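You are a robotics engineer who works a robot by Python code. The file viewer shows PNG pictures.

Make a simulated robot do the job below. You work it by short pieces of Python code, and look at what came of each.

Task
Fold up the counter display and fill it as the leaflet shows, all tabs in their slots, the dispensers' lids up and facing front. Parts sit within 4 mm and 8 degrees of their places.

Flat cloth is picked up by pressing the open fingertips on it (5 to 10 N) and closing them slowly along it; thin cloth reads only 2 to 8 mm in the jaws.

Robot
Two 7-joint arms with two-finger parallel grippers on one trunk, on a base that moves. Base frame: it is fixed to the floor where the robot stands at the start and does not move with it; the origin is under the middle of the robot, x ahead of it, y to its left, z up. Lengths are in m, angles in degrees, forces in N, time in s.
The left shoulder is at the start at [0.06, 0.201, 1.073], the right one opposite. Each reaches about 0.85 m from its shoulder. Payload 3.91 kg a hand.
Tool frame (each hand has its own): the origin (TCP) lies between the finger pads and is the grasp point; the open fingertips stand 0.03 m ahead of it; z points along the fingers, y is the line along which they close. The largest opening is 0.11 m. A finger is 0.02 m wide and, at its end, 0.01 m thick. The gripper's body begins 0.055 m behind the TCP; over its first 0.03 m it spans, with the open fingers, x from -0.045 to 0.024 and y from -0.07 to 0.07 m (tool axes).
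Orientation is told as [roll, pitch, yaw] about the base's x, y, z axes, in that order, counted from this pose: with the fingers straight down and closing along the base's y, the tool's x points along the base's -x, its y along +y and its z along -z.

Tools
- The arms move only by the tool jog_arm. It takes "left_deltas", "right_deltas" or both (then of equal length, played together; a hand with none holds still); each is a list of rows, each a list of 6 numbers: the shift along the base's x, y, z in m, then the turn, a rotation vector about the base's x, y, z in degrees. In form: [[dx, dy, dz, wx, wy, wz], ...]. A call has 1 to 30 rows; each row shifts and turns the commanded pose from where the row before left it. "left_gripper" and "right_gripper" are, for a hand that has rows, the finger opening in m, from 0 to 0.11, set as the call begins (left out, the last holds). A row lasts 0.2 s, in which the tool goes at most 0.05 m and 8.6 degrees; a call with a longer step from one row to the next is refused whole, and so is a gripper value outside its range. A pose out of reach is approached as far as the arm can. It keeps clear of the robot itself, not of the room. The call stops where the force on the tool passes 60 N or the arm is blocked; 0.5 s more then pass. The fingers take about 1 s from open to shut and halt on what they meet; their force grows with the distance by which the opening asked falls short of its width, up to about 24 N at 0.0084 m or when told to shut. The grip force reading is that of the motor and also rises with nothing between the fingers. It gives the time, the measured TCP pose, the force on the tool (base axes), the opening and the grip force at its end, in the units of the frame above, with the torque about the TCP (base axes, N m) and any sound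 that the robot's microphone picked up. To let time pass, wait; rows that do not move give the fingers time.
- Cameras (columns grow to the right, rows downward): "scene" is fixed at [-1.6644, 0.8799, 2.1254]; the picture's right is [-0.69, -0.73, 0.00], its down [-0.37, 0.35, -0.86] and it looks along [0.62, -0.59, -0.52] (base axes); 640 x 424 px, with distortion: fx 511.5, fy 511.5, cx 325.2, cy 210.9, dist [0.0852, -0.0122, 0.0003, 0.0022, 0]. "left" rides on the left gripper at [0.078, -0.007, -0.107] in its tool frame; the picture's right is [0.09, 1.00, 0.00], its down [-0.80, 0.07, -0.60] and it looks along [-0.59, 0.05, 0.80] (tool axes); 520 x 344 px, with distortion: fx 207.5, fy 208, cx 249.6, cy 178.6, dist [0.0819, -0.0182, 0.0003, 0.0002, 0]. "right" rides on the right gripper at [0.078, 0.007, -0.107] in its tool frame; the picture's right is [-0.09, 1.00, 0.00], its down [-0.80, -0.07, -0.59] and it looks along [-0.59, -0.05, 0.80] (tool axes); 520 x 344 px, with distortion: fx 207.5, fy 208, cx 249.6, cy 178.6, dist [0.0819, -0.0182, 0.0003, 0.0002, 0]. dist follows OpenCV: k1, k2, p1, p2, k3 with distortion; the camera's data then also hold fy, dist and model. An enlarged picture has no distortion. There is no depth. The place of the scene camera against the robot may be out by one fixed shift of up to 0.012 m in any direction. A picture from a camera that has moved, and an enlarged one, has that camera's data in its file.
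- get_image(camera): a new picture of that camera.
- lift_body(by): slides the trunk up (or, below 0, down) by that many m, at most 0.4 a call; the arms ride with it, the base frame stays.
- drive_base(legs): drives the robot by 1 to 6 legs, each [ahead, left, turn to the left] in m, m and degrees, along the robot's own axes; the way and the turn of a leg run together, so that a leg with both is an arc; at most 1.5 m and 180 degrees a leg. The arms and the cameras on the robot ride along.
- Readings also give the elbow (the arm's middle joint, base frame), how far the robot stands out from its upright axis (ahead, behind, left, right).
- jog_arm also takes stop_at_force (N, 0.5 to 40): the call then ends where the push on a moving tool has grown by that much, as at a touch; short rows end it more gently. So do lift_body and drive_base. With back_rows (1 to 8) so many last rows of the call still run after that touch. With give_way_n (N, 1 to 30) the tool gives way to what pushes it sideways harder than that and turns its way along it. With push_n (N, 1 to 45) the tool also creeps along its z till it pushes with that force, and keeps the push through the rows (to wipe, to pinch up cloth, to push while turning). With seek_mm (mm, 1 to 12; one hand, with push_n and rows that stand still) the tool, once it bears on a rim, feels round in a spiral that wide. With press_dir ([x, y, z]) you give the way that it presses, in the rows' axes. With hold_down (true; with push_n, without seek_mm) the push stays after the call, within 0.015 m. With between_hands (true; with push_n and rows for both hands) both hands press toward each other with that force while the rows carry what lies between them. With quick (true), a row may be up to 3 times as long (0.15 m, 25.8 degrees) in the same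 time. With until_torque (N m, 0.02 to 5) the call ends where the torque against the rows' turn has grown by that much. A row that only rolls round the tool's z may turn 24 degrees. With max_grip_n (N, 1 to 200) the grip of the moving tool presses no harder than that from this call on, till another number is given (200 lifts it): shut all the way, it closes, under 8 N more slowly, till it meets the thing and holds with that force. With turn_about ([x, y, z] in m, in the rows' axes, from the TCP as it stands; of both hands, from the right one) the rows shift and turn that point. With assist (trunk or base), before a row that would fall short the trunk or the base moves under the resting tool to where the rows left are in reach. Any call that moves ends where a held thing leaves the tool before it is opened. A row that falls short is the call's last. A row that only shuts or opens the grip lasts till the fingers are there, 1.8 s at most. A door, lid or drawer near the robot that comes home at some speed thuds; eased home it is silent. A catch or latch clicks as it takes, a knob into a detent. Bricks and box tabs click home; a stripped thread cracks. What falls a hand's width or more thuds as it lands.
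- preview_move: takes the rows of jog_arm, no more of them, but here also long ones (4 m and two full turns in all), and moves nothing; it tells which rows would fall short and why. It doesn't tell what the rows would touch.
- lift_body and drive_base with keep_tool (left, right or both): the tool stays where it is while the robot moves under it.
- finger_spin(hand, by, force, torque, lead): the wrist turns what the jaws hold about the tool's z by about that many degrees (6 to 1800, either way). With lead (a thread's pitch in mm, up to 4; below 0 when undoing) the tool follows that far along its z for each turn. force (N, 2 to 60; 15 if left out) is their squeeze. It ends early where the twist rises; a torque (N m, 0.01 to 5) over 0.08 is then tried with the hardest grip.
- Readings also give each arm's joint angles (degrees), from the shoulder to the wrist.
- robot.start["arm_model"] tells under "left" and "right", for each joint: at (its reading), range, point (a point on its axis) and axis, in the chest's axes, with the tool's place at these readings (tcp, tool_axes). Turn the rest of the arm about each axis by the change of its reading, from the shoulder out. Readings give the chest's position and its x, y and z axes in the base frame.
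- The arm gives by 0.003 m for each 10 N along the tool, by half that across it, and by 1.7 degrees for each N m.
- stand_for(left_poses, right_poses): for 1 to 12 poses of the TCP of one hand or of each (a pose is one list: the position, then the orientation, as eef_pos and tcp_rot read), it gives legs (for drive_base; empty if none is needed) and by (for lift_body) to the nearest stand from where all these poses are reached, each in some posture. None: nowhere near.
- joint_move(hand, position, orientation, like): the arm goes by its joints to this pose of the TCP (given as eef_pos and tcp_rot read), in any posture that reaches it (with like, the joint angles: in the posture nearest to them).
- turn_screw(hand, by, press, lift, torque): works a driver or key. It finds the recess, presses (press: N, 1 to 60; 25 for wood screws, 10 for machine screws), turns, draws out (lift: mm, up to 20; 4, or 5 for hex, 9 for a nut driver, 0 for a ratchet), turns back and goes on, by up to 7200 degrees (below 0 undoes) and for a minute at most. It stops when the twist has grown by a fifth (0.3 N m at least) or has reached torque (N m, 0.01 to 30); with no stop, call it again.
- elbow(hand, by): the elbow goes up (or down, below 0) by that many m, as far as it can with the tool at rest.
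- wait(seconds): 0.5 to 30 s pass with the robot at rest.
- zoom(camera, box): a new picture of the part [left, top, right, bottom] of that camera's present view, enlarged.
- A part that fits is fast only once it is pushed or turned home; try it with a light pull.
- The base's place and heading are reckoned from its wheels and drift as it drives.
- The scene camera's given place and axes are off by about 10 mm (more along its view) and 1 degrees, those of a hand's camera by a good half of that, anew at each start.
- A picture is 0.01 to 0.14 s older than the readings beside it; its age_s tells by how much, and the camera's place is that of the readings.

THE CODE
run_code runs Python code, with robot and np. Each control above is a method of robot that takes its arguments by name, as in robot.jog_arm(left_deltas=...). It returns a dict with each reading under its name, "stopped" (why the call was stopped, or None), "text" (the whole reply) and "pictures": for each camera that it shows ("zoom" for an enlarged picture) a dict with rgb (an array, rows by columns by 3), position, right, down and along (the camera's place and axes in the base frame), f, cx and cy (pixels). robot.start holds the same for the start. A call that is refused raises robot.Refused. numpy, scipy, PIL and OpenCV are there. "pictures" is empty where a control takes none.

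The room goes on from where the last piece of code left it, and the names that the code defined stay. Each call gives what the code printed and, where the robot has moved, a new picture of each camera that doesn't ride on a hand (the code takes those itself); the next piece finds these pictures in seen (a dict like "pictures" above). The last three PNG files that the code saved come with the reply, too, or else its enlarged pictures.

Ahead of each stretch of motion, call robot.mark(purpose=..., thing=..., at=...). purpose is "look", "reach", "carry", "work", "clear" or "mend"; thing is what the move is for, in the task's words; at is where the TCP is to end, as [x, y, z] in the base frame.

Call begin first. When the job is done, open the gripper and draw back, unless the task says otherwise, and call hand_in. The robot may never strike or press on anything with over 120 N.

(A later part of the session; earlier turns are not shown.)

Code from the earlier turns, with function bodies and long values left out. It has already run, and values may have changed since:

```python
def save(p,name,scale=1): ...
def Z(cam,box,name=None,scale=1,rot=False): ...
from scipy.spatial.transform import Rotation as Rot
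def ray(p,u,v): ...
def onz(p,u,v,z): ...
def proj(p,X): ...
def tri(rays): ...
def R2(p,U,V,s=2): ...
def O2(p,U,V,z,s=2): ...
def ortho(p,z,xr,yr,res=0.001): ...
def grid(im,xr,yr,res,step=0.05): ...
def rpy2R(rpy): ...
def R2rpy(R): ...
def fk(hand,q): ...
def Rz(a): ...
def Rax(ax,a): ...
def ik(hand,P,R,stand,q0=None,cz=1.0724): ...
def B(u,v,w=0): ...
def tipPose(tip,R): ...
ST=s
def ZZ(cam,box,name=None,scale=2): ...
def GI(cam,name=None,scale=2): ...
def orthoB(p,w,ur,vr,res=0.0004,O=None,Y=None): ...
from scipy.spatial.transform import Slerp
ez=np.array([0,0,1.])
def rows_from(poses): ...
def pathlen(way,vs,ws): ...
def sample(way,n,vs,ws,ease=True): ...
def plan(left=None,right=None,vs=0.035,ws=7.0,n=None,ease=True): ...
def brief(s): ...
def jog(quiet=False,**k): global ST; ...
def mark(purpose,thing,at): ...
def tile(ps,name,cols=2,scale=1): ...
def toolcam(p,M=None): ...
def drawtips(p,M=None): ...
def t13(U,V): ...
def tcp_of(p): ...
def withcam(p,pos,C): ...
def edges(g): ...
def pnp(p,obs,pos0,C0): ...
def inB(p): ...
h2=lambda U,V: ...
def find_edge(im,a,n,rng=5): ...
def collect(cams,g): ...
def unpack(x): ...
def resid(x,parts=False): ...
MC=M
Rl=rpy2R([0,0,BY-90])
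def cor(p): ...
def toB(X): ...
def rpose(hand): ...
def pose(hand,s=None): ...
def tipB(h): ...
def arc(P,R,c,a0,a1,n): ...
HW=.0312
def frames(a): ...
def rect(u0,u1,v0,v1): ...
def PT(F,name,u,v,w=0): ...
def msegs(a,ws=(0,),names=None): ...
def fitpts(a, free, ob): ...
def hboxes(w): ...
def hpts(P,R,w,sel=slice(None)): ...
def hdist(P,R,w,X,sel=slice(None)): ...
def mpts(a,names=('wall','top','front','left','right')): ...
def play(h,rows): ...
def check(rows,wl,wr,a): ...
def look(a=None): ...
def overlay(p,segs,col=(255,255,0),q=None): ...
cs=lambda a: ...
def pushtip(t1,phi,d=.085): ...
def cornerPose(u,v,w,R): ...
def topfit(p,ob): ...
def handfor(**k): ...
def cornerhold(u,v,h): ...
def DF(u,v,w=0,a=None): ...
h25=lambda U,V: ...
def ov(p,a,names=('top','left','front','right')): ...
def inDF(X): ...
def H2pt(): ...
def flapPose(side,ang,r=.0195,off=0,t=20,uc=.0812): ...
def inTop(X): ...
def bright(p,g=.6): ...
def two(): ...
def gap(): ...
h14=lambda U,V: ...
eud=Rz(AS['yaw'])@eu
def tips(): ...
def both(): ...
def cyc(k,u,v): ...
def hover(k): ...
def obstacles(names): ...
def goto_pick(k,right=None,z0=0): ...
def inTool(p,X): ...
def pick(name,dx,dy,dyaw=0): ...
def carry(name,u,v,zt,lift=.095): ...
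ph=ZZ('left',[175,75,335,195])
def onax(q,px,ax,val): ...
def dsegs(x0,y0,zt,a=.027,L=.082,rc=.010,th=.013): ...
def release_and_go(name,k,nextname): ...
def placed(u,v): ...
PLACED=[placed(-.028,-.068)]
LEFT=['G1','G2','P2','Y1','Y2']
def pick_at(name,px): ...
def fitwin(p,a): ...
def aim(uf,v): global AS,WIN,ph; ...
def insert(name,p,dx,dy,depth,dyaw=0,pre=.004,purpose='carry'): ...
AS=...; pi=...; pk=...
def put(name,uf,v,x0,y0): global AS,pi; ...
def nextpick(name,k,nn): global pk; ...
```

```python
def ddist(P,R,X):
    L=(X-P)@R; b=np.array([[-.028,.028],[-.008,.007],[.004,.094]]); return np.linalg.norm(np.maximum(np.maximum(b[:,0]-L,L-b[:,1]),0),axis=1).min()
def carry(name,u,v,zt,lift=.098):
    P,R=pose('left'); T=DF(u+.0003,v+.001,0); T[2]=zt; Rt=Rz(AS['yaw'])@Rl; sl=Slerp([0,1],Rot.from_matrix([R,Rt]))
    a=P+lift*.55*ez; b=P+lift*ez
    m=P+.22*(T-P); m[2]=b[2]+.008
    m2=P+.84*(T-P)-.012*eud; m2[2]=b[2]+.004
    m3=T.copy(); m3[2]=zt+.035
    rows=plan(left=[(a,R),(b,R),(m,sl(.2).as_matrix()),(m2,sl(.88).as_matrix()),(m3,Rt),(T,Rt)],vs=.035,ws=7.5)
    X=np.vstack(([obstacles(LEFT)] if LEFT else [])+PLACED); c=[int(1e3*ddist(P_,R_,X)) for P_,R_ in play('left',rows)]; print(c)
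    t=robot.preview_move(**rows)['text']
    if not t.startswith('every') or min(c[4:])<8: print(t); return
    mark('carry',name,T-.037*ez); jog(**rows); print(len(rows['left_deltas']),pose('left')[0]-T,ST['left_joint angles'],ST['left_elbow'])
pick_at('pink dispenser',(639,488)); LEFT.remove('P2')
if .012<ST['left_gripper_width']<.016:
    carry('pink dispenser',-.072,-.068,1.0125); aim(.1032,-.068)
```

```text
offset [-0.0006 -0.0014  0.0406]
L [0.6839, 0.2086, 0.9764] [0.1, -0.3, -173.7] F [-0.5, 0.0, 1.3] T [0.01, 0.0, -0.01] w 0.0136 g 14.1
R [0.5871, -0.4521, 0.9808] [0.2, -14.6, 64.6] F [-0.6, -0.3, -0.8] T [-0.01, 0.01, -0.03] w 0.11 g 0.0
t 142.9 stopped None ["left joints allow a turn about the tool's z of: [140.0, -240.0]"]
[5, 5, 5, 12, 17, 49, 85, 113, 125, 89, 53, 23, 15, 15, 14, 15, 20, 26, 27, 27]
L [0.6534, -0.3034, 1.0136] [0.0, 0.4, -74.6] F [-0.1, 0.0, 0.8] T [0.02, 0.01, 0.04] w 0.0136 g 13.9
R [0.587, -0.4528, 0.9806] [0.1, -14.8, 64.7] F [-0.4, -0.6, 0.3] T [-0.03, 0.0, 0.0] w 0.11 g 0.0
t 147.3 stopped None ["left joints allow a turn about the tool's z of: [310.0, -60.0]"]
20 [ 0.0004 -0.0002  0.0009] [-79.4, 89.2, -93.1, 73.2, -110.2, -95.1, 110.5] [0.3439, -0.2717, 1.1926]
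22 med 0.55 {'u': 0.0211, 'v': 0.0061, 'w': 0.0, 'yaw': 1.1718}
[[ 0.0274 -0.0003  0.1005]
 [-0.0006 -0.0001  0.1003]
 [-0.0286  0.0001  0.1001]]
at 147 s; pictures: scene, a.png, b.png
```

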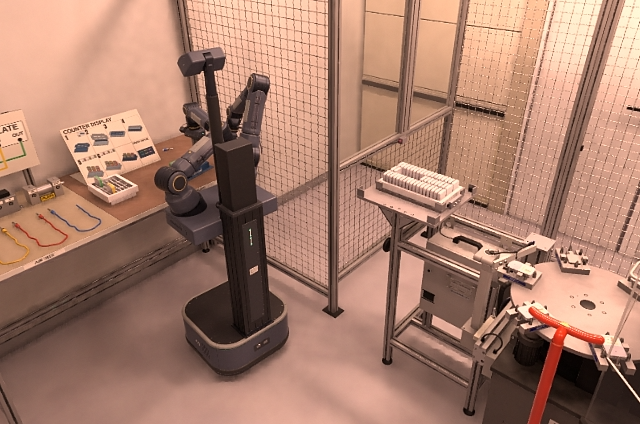

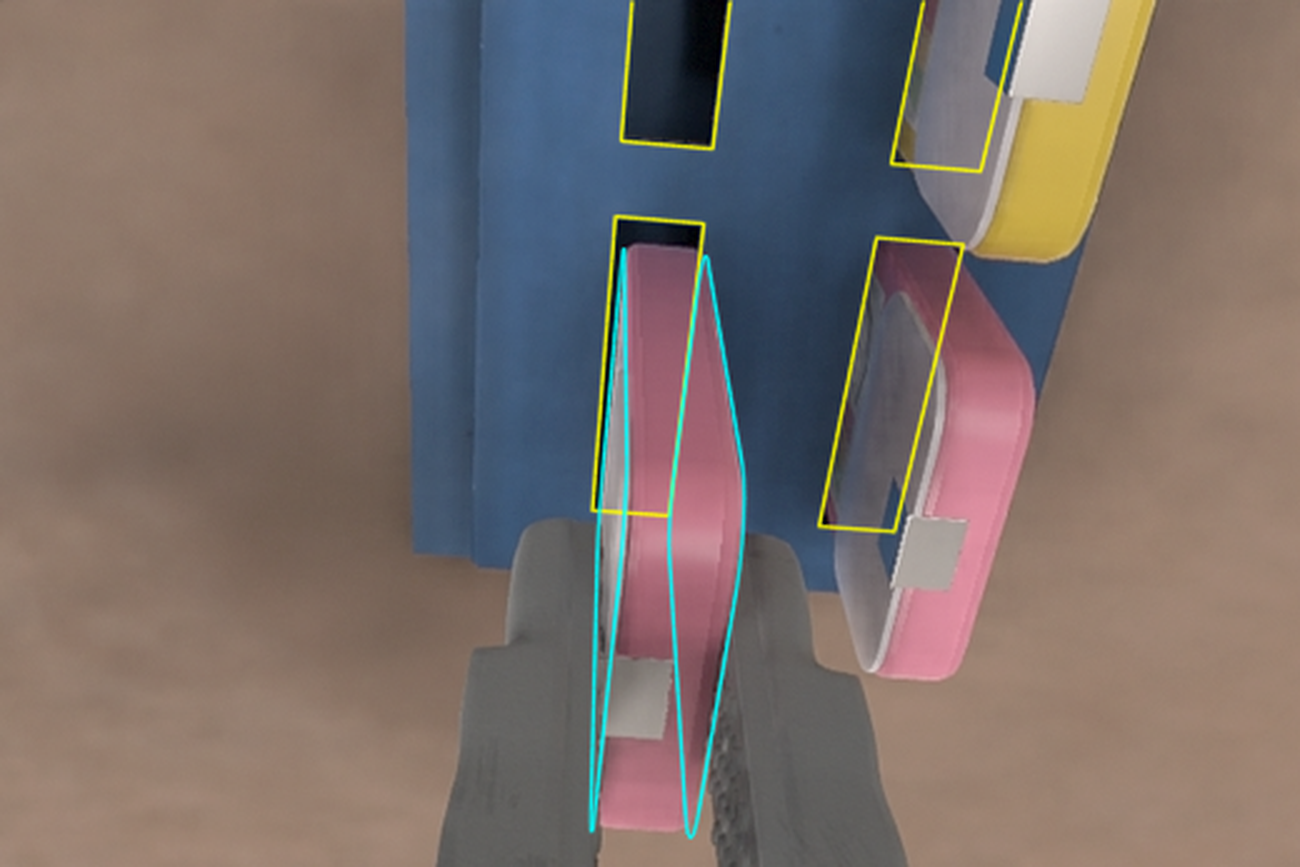

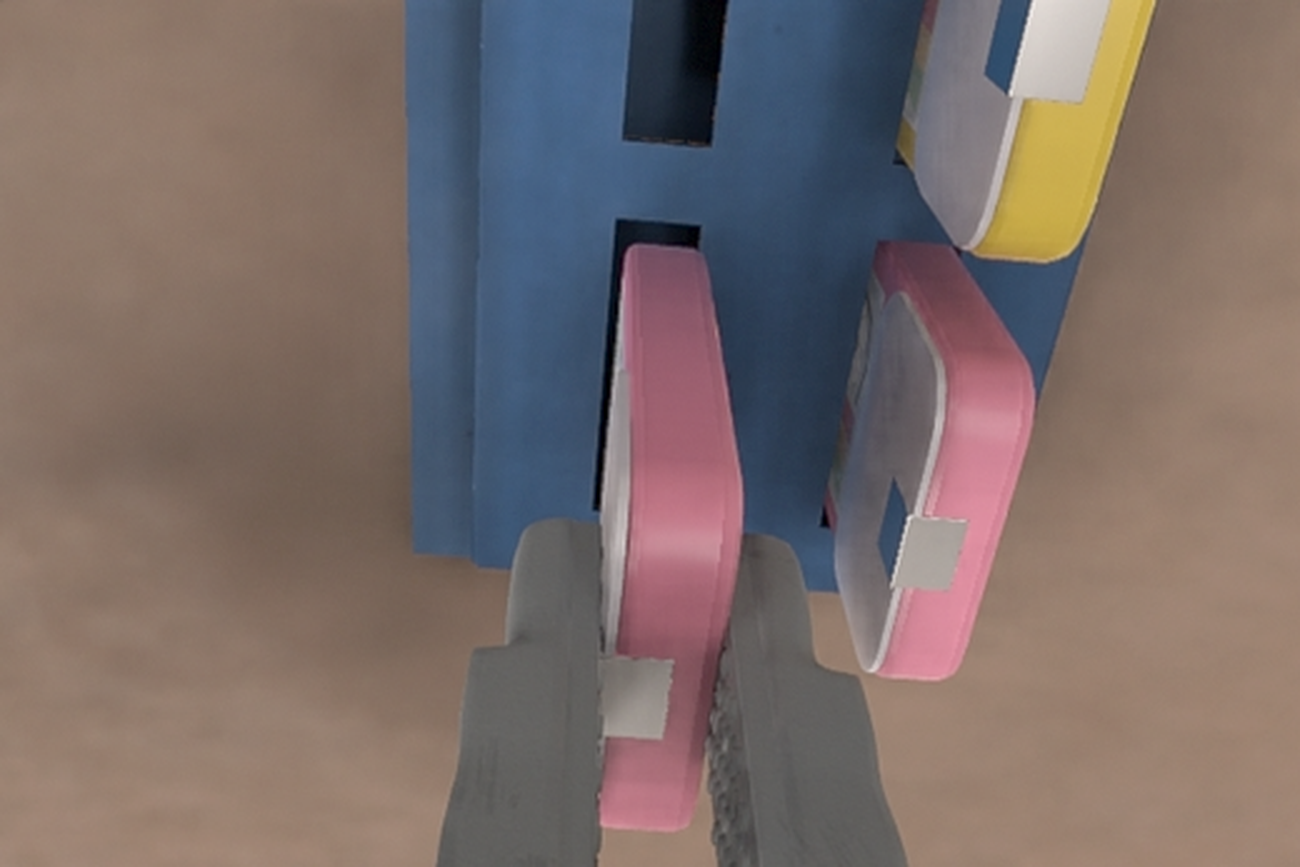

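```python
aim(.1032,-.068)
```

```text
22 med 0.58 {'u': 0.0212, 'v': 0.0061, 'w': 0.0, 'yaw': 1.1575}
[[ 0.0274 -0.0002  0.1005]
 [-0.0006 -0.0001  0.1003]
 [-0.0286  0.0001  0.1   ]]
at 147 s; pictures: a.png, b.png
```

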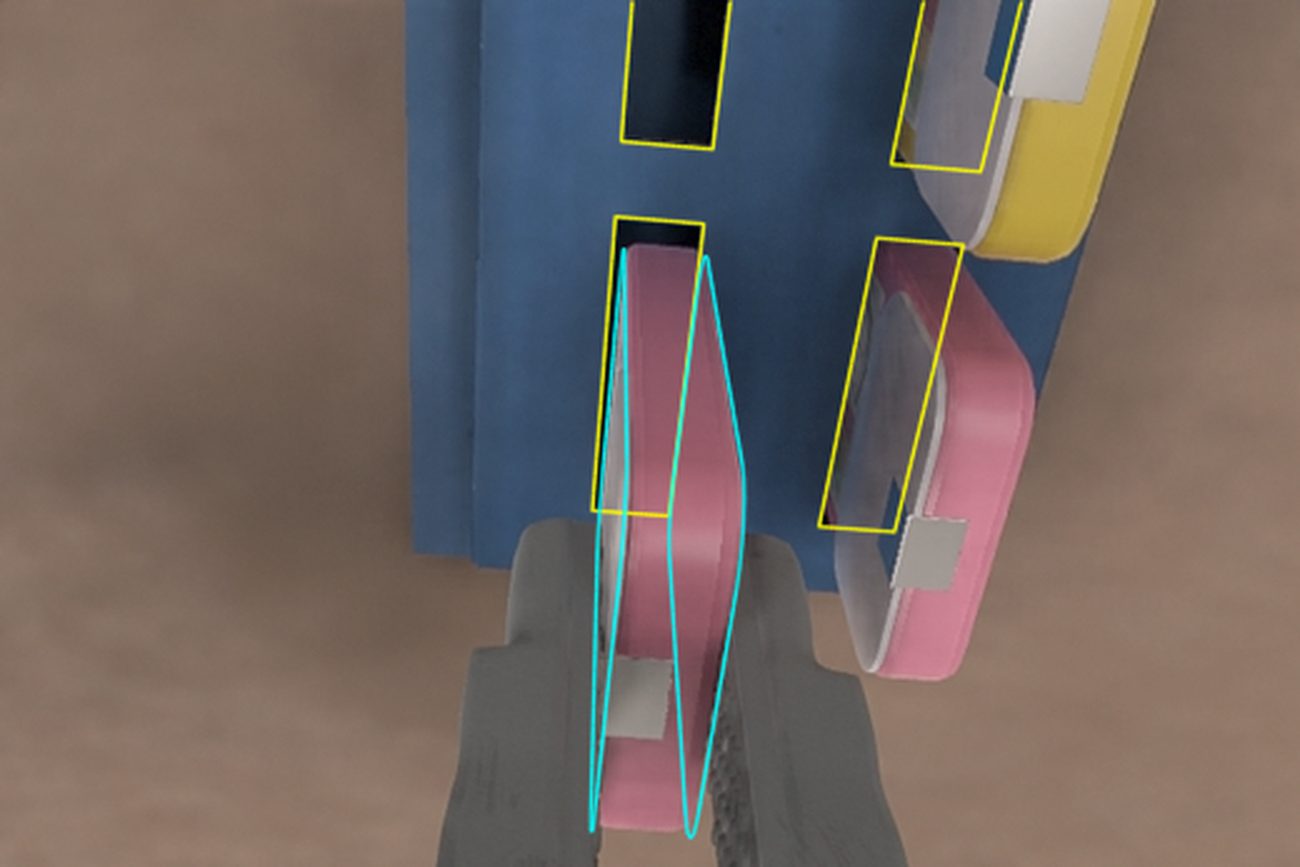

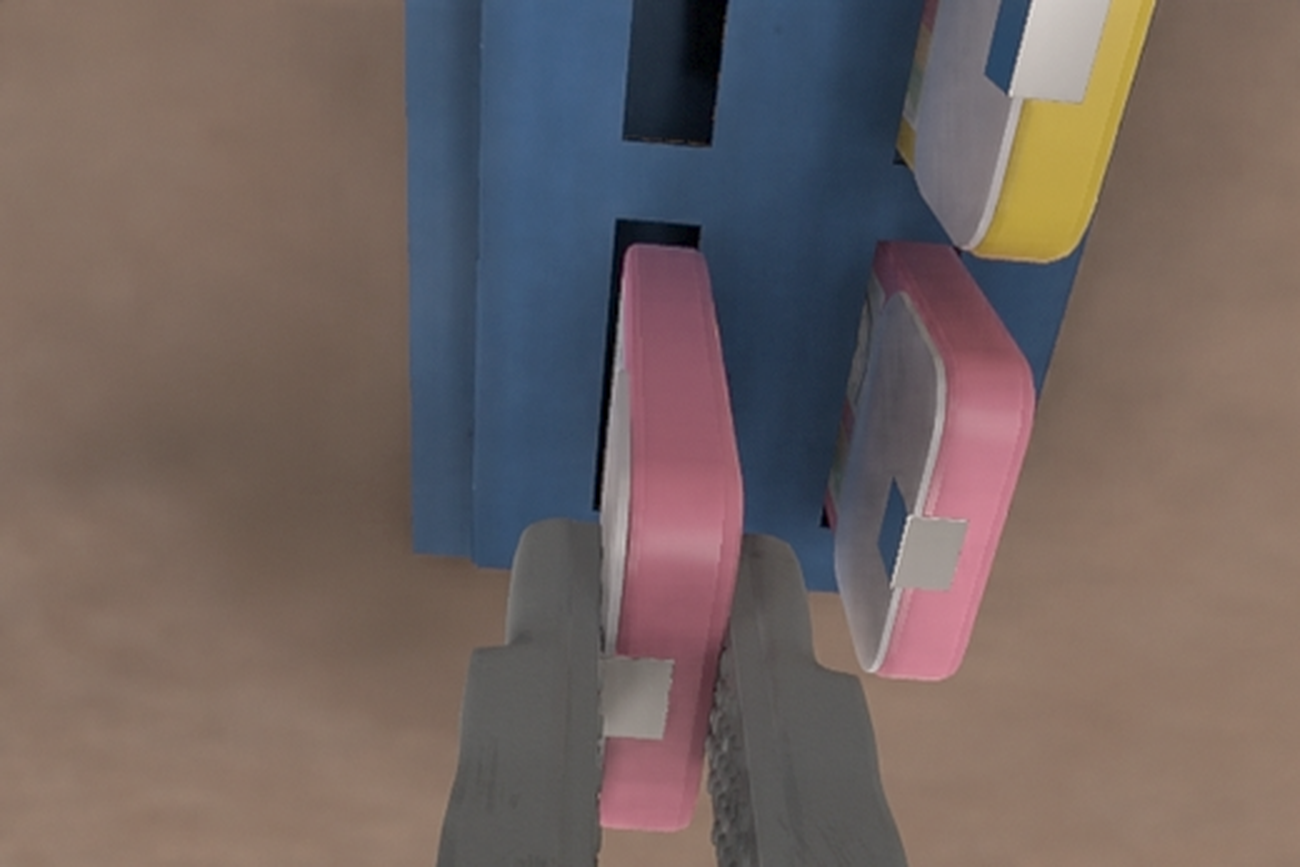

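```python
if put('pink dispenser',.1032,-.068,.0016,.0005): nextpick('pink dispenser','Y2','yellow dispenser')
```

```text
21 med 0.33 {'u': 0.0198, 'v': 0.0059, 'w': 0.0002, 'yaw': 1.2479}
[[ 0.03   -0.0002  0.0964]
 [ 0.002  -0.0001  0.0961]
 [-0.026  -0.0001  0.0959]]
L [0.6531, -0.3061, 0.9768] [0.0, 0.4, -74.2] F [0.0, 0.1, -0.1] T [0.02, 0.0, 0.03] w 0.0136 g 14.1
R [0.5872, -0.4529, 0.9806] [0.1, -14.8, 64.7] F [-0.5, -0.9, -0.5] T [-0.03, -0.02, -0.03] w 0.11 g 0.0
t 150.9 stopped stopped in row 12 (left hand): the force on the tool changed by as much as was asked; the commanded pose now lies on the row's line, as far along as the tool got ["left joints allow a turn about the tool's z of: [310.0, -30.0]", "stopped in row 12 (left hand): the force on the tool changed by as much as was asked; the commanded pose now lies on the row's line, as far along as the tool got"]
went down 0.03315983426887503
15 med 0.66 {'u': 0.0205, 'v': 0.0049, 'w': -0.0002, 'yaw': 1.3838}
[7, 15, 20, 22, 22, 23, 23, 29, 54, 84, 116, 113, 80, 48, 20, 13, 14]
L [0.6259, 0.1837, 1.0141] [0.2, -0.6, -173.8] F [0.1, 0.5, -0.3] T [-0.04, -0.04, 0.0] w 0.0296 g 0.0
R [0.5871, -0.4523, 0.9808] [0.1, -14.8, 64.7] F [0.3, -0.5, -0.3] T [-0.01, -0.03, 0.0] w 0.11 g 0.1
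t 155.6 stopped None ["left joints allow a turn about the tool's z of: [140.0, -250.0]"]
[-0.0033  0.      0.0005] [-43.7, 44.6, -90.3, 103.8, -147.0, -64.5, -46.0]
at 156 s; pictures: scene, b.png, a.png, c.png
```

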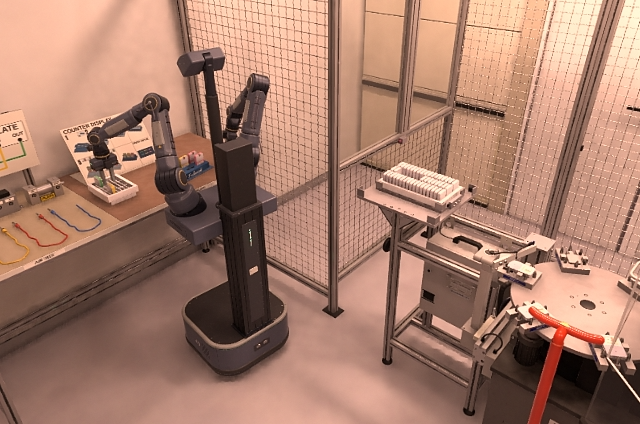

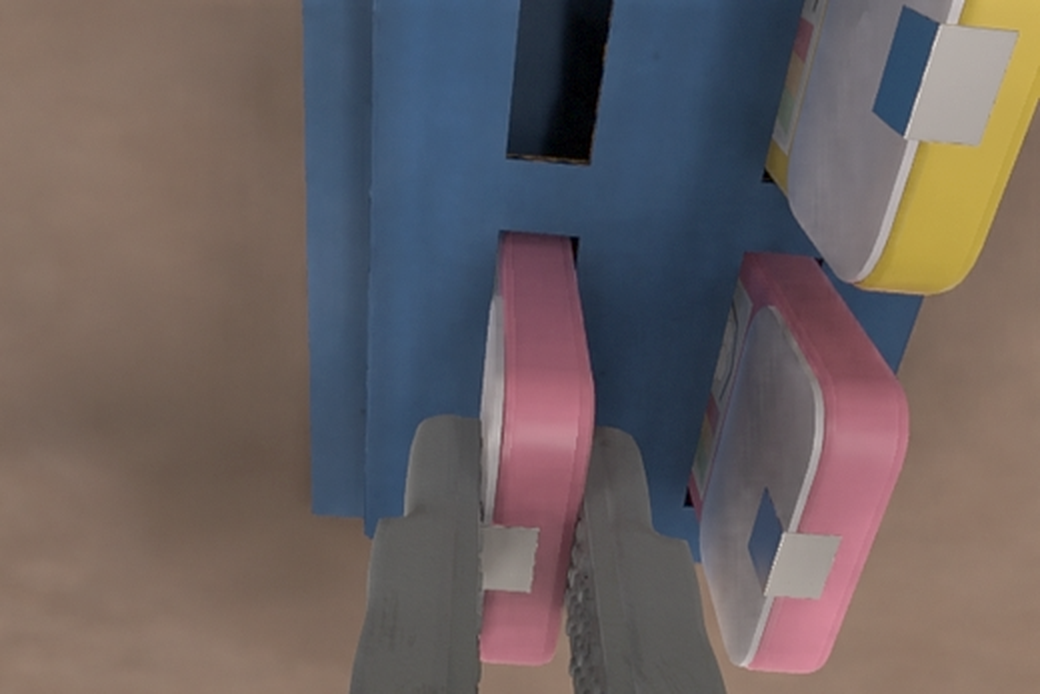

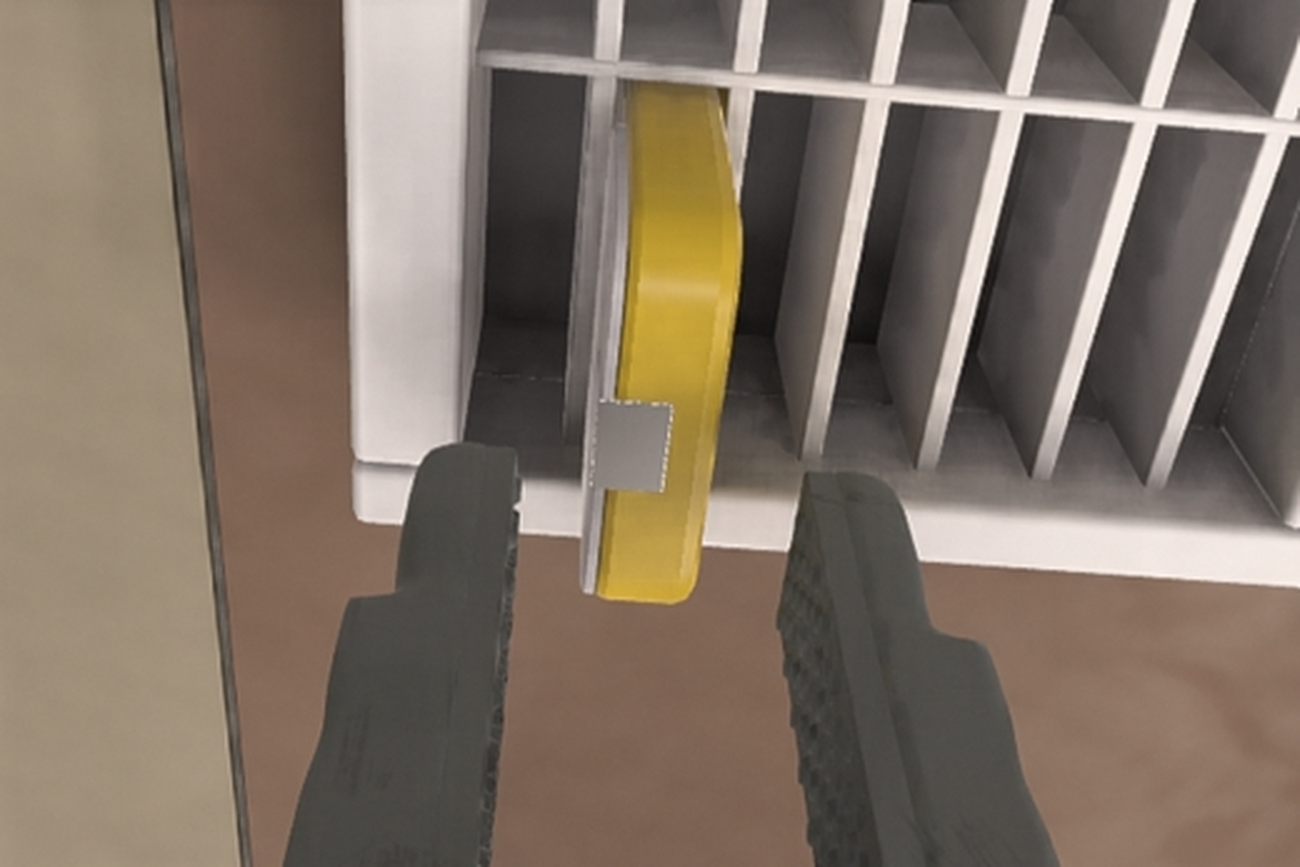

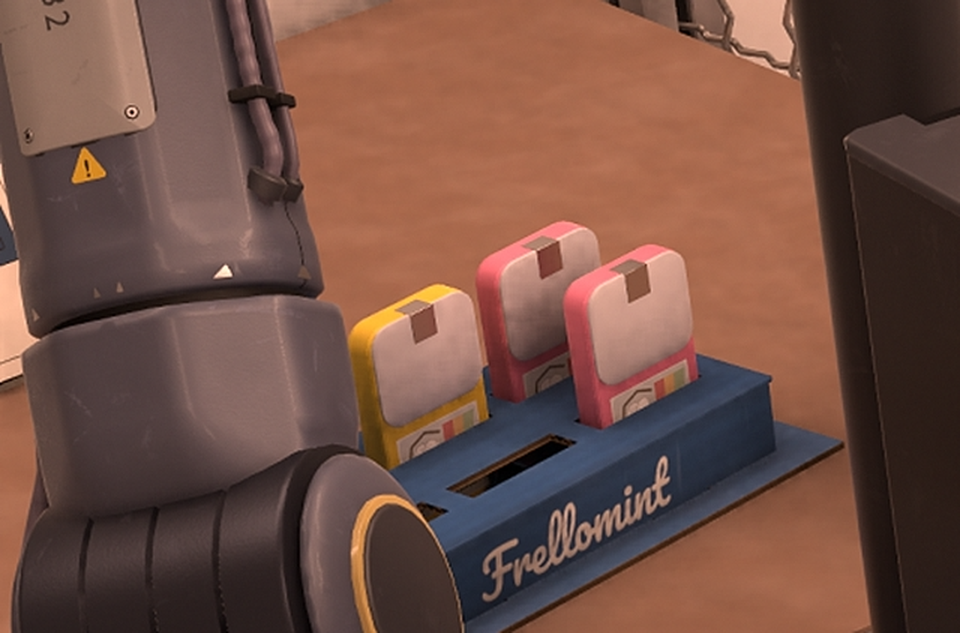

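```python
pick_at('yellow dispenser',(631,445)); LEFT.remove('Y2')
if .012<ST['left_gripper_width']<.016:
    carry('yellow dispenser',-.072,0,1.0125)
    if pose('left')[0][1]<-.1: aim(.1032,0)
```

```text
offset [ 0.0043 -0.0028  0.0421]
L [0.6295, 0.1841, 0.9764] [0.0, 0.2, -173.9] F [-0.2, 0.6, -0.1] T [0.02, 0.01, 0.01] w 0.014 g 13.8
R [0.5872, -0.4521, 0.9807] [0.2, -14.8, 64.8] F [0.5, 0.1, 0.3] T [-0.01, 0.03, 0.0] w 0.11 g 0.0
t 158.1 stopped None ["left joints allow a turn about the tool's z of: [140.0, -240.0]"]
[60, 60, 60, 61, 71, 97, 121, 147, 122, 92, 65, 40, 24, 19, 20, 25, 15, 12, 12]
L [0.637, -0.2377, 1.0117] [0.0, 0.0, -74.3] F [-0.2, 0.2, -0.5] T [0.0, 0.04, -0.01] w 0.014 g 14.0
R [0.5871, -0.4529, 0.9806] [0.2, -14.7, 64.8] F [-0.3, -0.1, 0.1] T [-0.02, 0.01, 0.01] w 0.11 g 0.0
t 162.3 stopped None ["left joints allow a turn about the tool's z of: [300.0, -30.0]"]
19 [ 0.0004 -0.0002 -0.001 ] [-82.0, 89.1, -97.0, 87.8, -110.6, -94.6, 98.2] [0.3286, -0.2767, 1.1918]
22 med 0.37 {'u': 0.0197, 'v': 0.0062, 'w': 0.0, 'yaw': 1.208}
[[ 0.0284 -0.0015  0.0986]
 [ 0.0004 -0.0015  0.0985]
 [-0.0276 -0.0015  0.0984]]
at 162 s; pictures: scene, a.png, b.png
```

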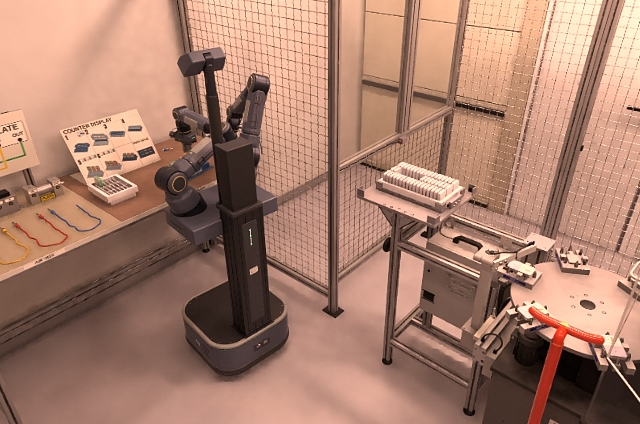

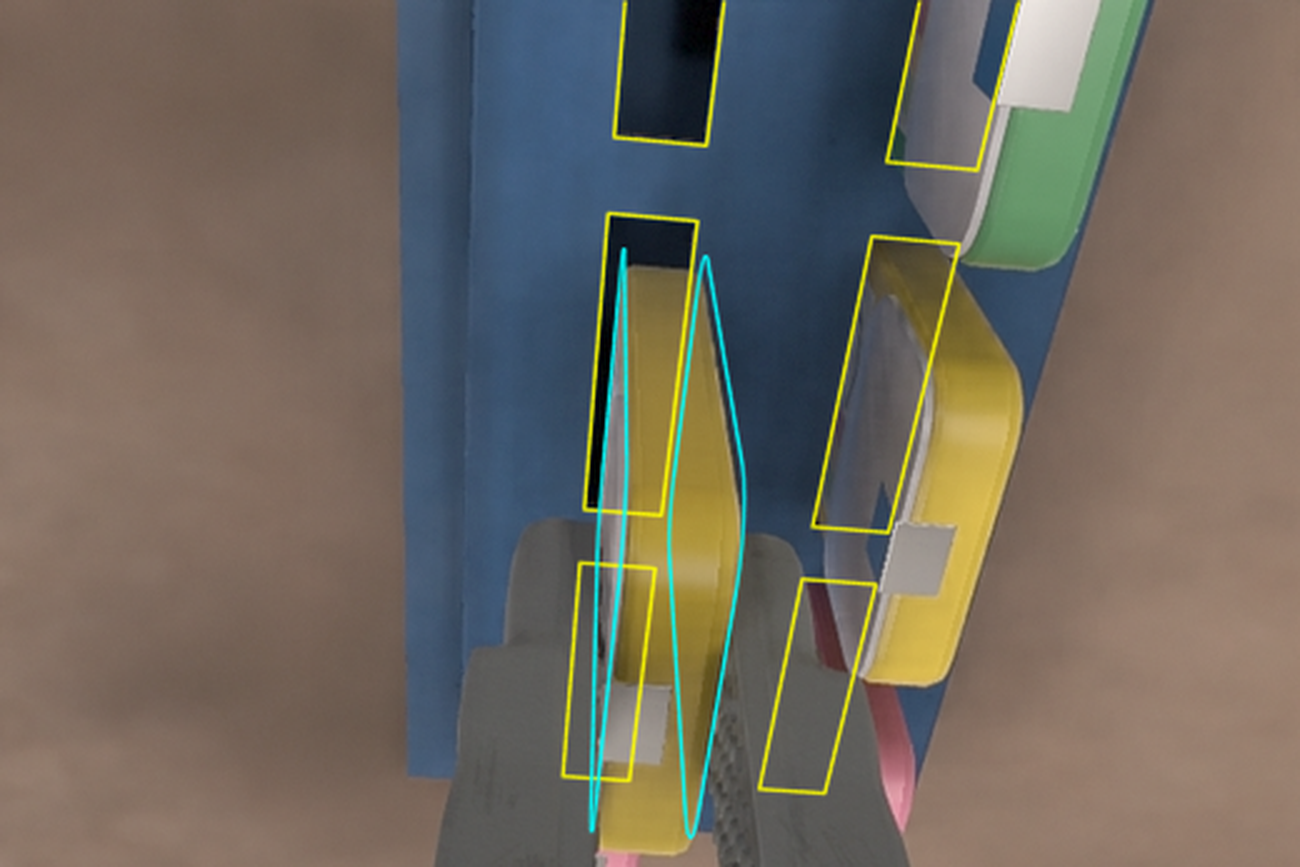

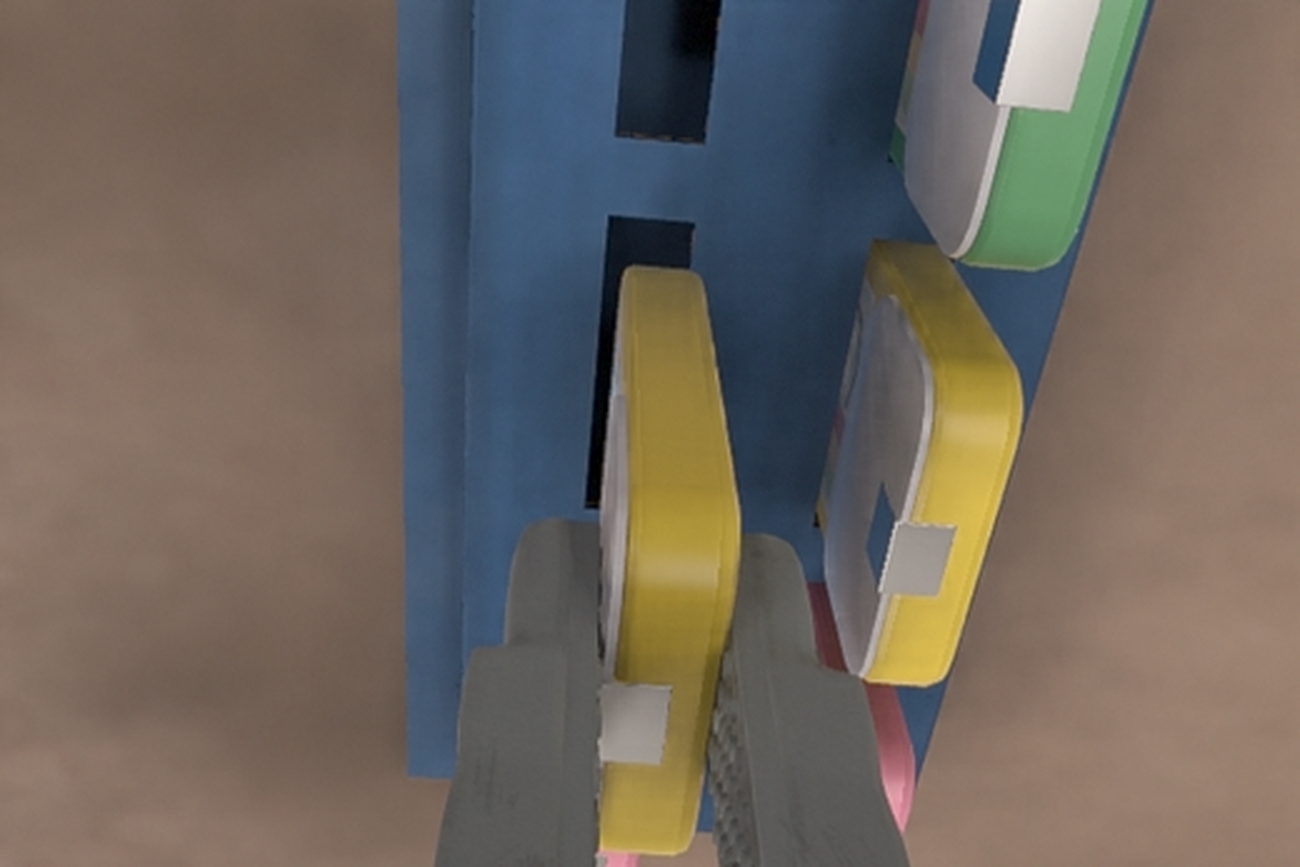

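```python
im=overlay(bright(ph,.75),dsegs(-.0017,.0002,.0048,L=.088),(0,255,255),toolcam(ph,MC)); tile([im],'a.png',1,2.5)
```

```text
at 162 s; pictures: a.png
```

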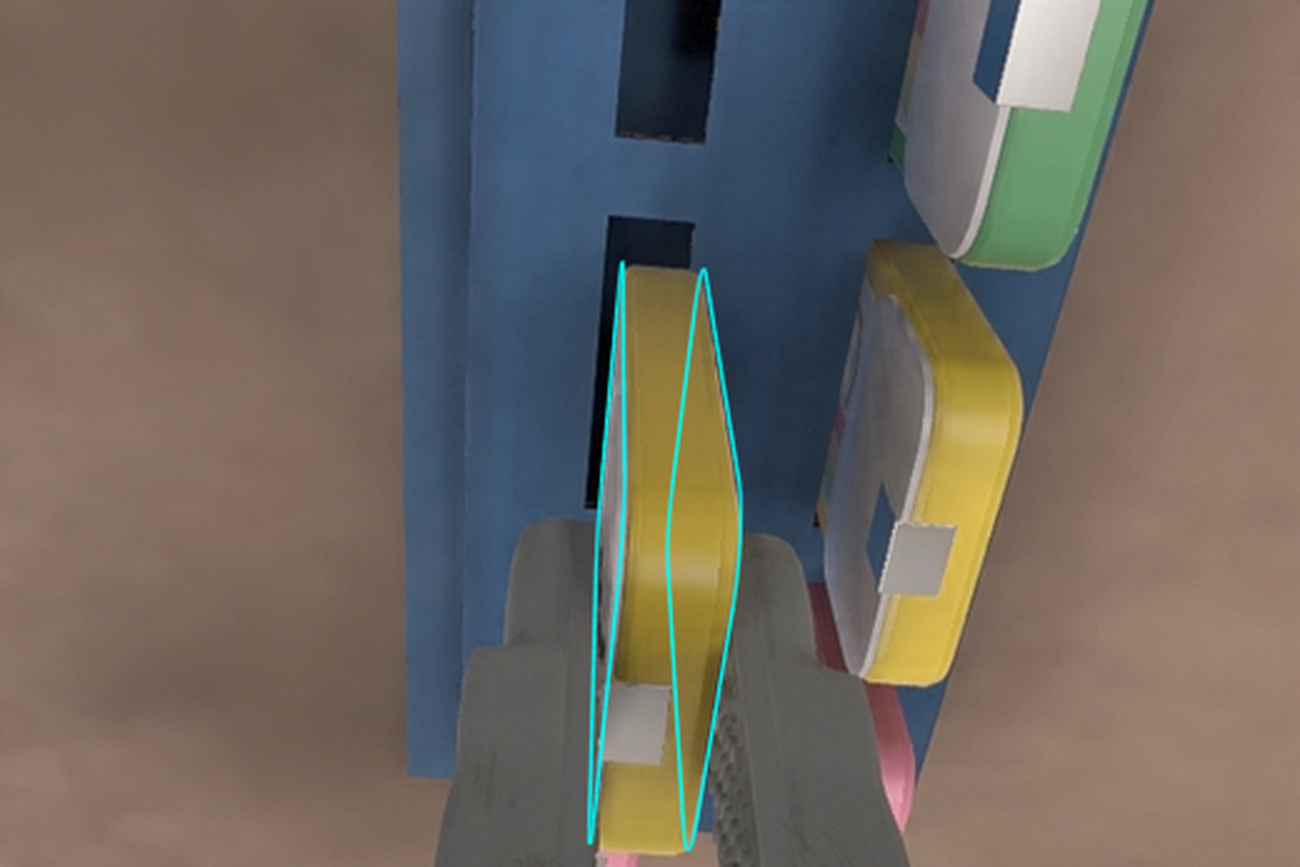

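```python
if put('yellow dispenser',.1032,0,-.0020,.0002): nextpick('yellow dispenser','G2','green dispenser')
```

```text
20 med 0.48 {'u': 0.0201, 'v': 0.0052, 'w': 0.001, 'yaw': 1.2205}
[[ 0.0261 -0.0009  0.096 ]
 [-0.0019 -0.0008  0.096 ]
 [-0.0299 -0.0008  0.096 ]]
L [0.6345, -0.2368, 0.975] [0.0, 0.1, -74.5] F [-0.1, -0.9, 0.3] T [0.02, -0.01, 0.03] w 0.014 g 13.8
R [0.5871, -0.4529, 0.9806] [0.2, -14.7, 64.8] F [-0.7, 0.6, -0.8] T [0.0, 0.0, 0.0] w 0.11 g 0.1
t 166.2 stopped stopped in row 12 (left hand): the force on the tool changed by as much as was asked; the commanded pose now lies on the row's line, as far along as the tool got ["left joints allow a turn about the tool's z of: [300.0, -20.0]", "stopped in row 12 (left hand): the force on the tool changed by as much as was asked; the commanded pose now lies on the row's line, as far along as the tool got"]
went down 0.03456386173324599
16 med 0.46 {'u': 0.0206, 'v': 0.0042, 'w': -0.0006, 'yaw': 0.6658}
[7, 13, 21, 23, 23, 39, 63, 89, 116, 142, 109, 77, 47, 21, 14, 14]
L [0.7435, 0.1977, 1.0112] [-0.3, -0.4, -173.2] F [-0.6, 0.6, 0.2] T [0.01, 0.03, 0.01] w 0.03 g 0.1
R [0.5871, -0.4522, 0.9808] [0.1, -14.7, 64.7] F [0.1, 0.5, 0.0] T [0.0, -0.05, 0.01] w 0.11 g 0.0
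t 170.5 stopped None ["left joints allow a turn about the tool's z of: [140.0, -220.0]"]
[-0.0008  0.0015 -0.001 ] [-26.5, 55.0, -80.3, 76.8, -140.4, -75.3, -38.1]
at 171 s; pictures: scene, b.png, a.png, c.png
```

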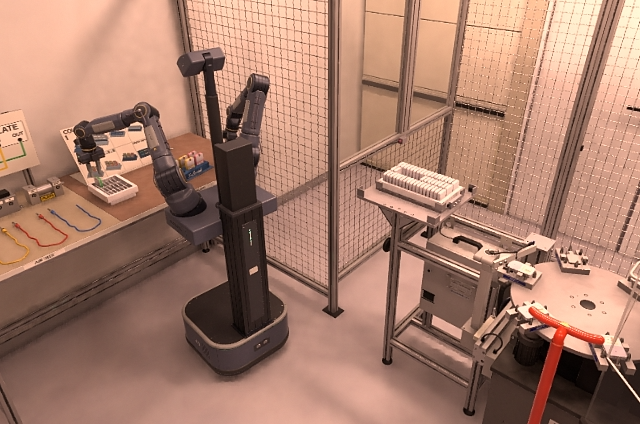

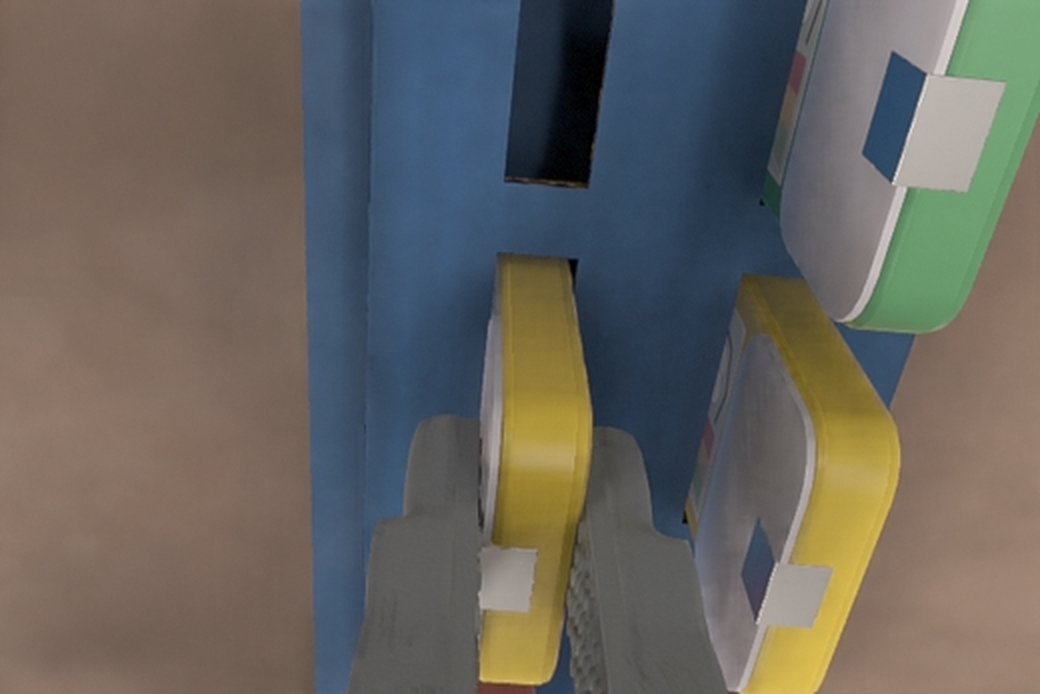

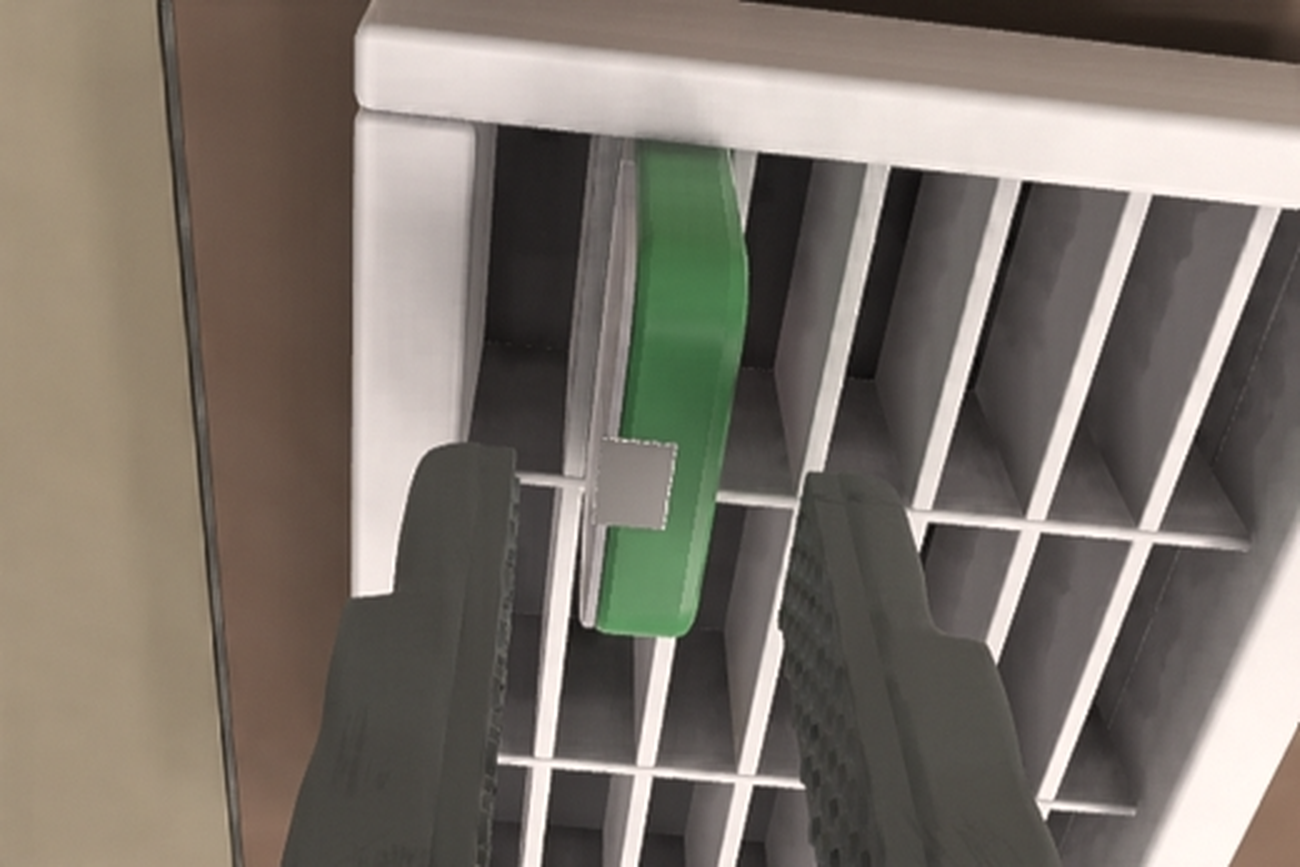

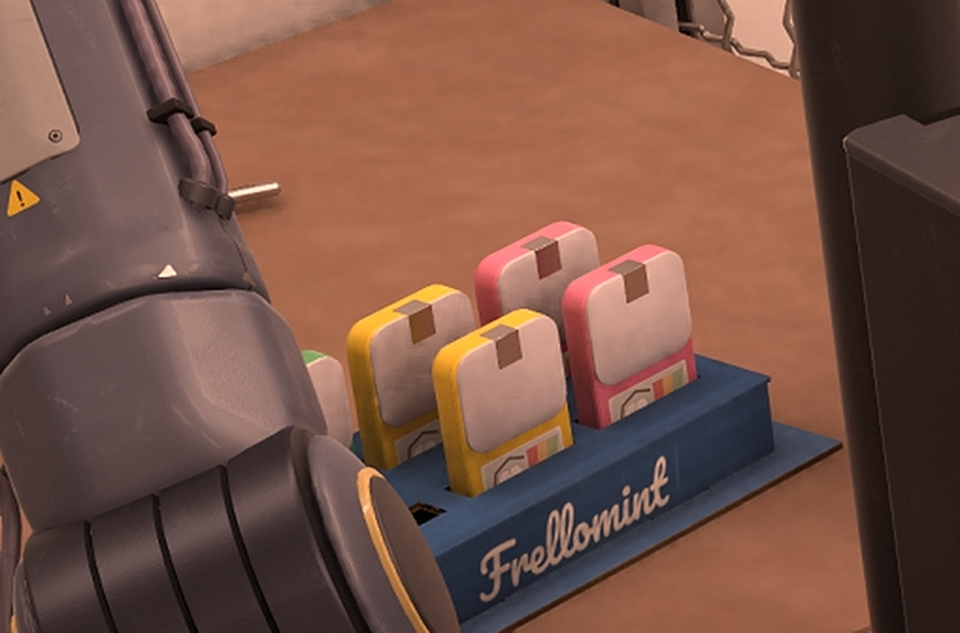

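```python
AS=dict(AS); AS.update(u=.0202,v=.0052,w=0,yaw=1.1)
pick_at('green dispenser',(635,483)); LEFT.remove('G2')
if .012<ST['left_gripper_width']<.016:
    carry('green dispenser',-.072,.068,1.0125)
    if pose('left')[0][1]<-.1: aim(.1032,.068)
```

```text
offset [-0.0003 -0.0019  0.0411]
L [0.743, 0.1983, 0.9767] [0.2, 0.0, -173.7] F [0.3, -0.1, 0.8] T [0.02, 0.01, -0.03] w 0.0138 g 14.0
R [0.5872, -0.4521, 0.9808] [0.1, -14.7, 64.7] F [-0.2, 0.3, 0.0] T [0.03, 0.0, -0.03] w 0.11 g 0.1
t 173.1 stopped None ["left joints allow a turn about the tool's z of: [140.0, -220.0]"]
[326, 325, 325, 320, 285, 242, 211, 181, 154, 128, 103, 79, 56, 34, 16, 17, 16, 14, 14]
L [0.6175, -0.1726, 1.0131] [-0.2, -0.2, -74.3] F [-1.0, -0.1, -0.3] T [0.03, -0.04, 0.0] w 0.0137 g 13.8
R [0.5872, -0.4529, 0.9805] [0.2, -14.9, 64.8] F [0.0, -0.1, 0.3] T [0.02, -0.01, 0.0] w 0.11 g 0.0
t 177.3 stopped None ["left joints allow a turn about the tool's z of: [290.0, -30.0]"]
19 [ 0.0001 -0.0015  0.0007] [-82.5, 89.2, -101.6, 99.9, -111.8, -94.8, 85.7] [0.323, -0.2765, 1.1898]
11 med 0.01 {'u': 0.0197, 'v': 0.0046, 'w': 0.0, 'yaw': 0.8102}
[[ 0.0284 -0.0001  0.1003]
 [ 0.0004 -0.0002  0.1003]
 [-0.0276 -0.0004  0.1003]]
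at 177 s; pictures: scene, a.png, b.png
```

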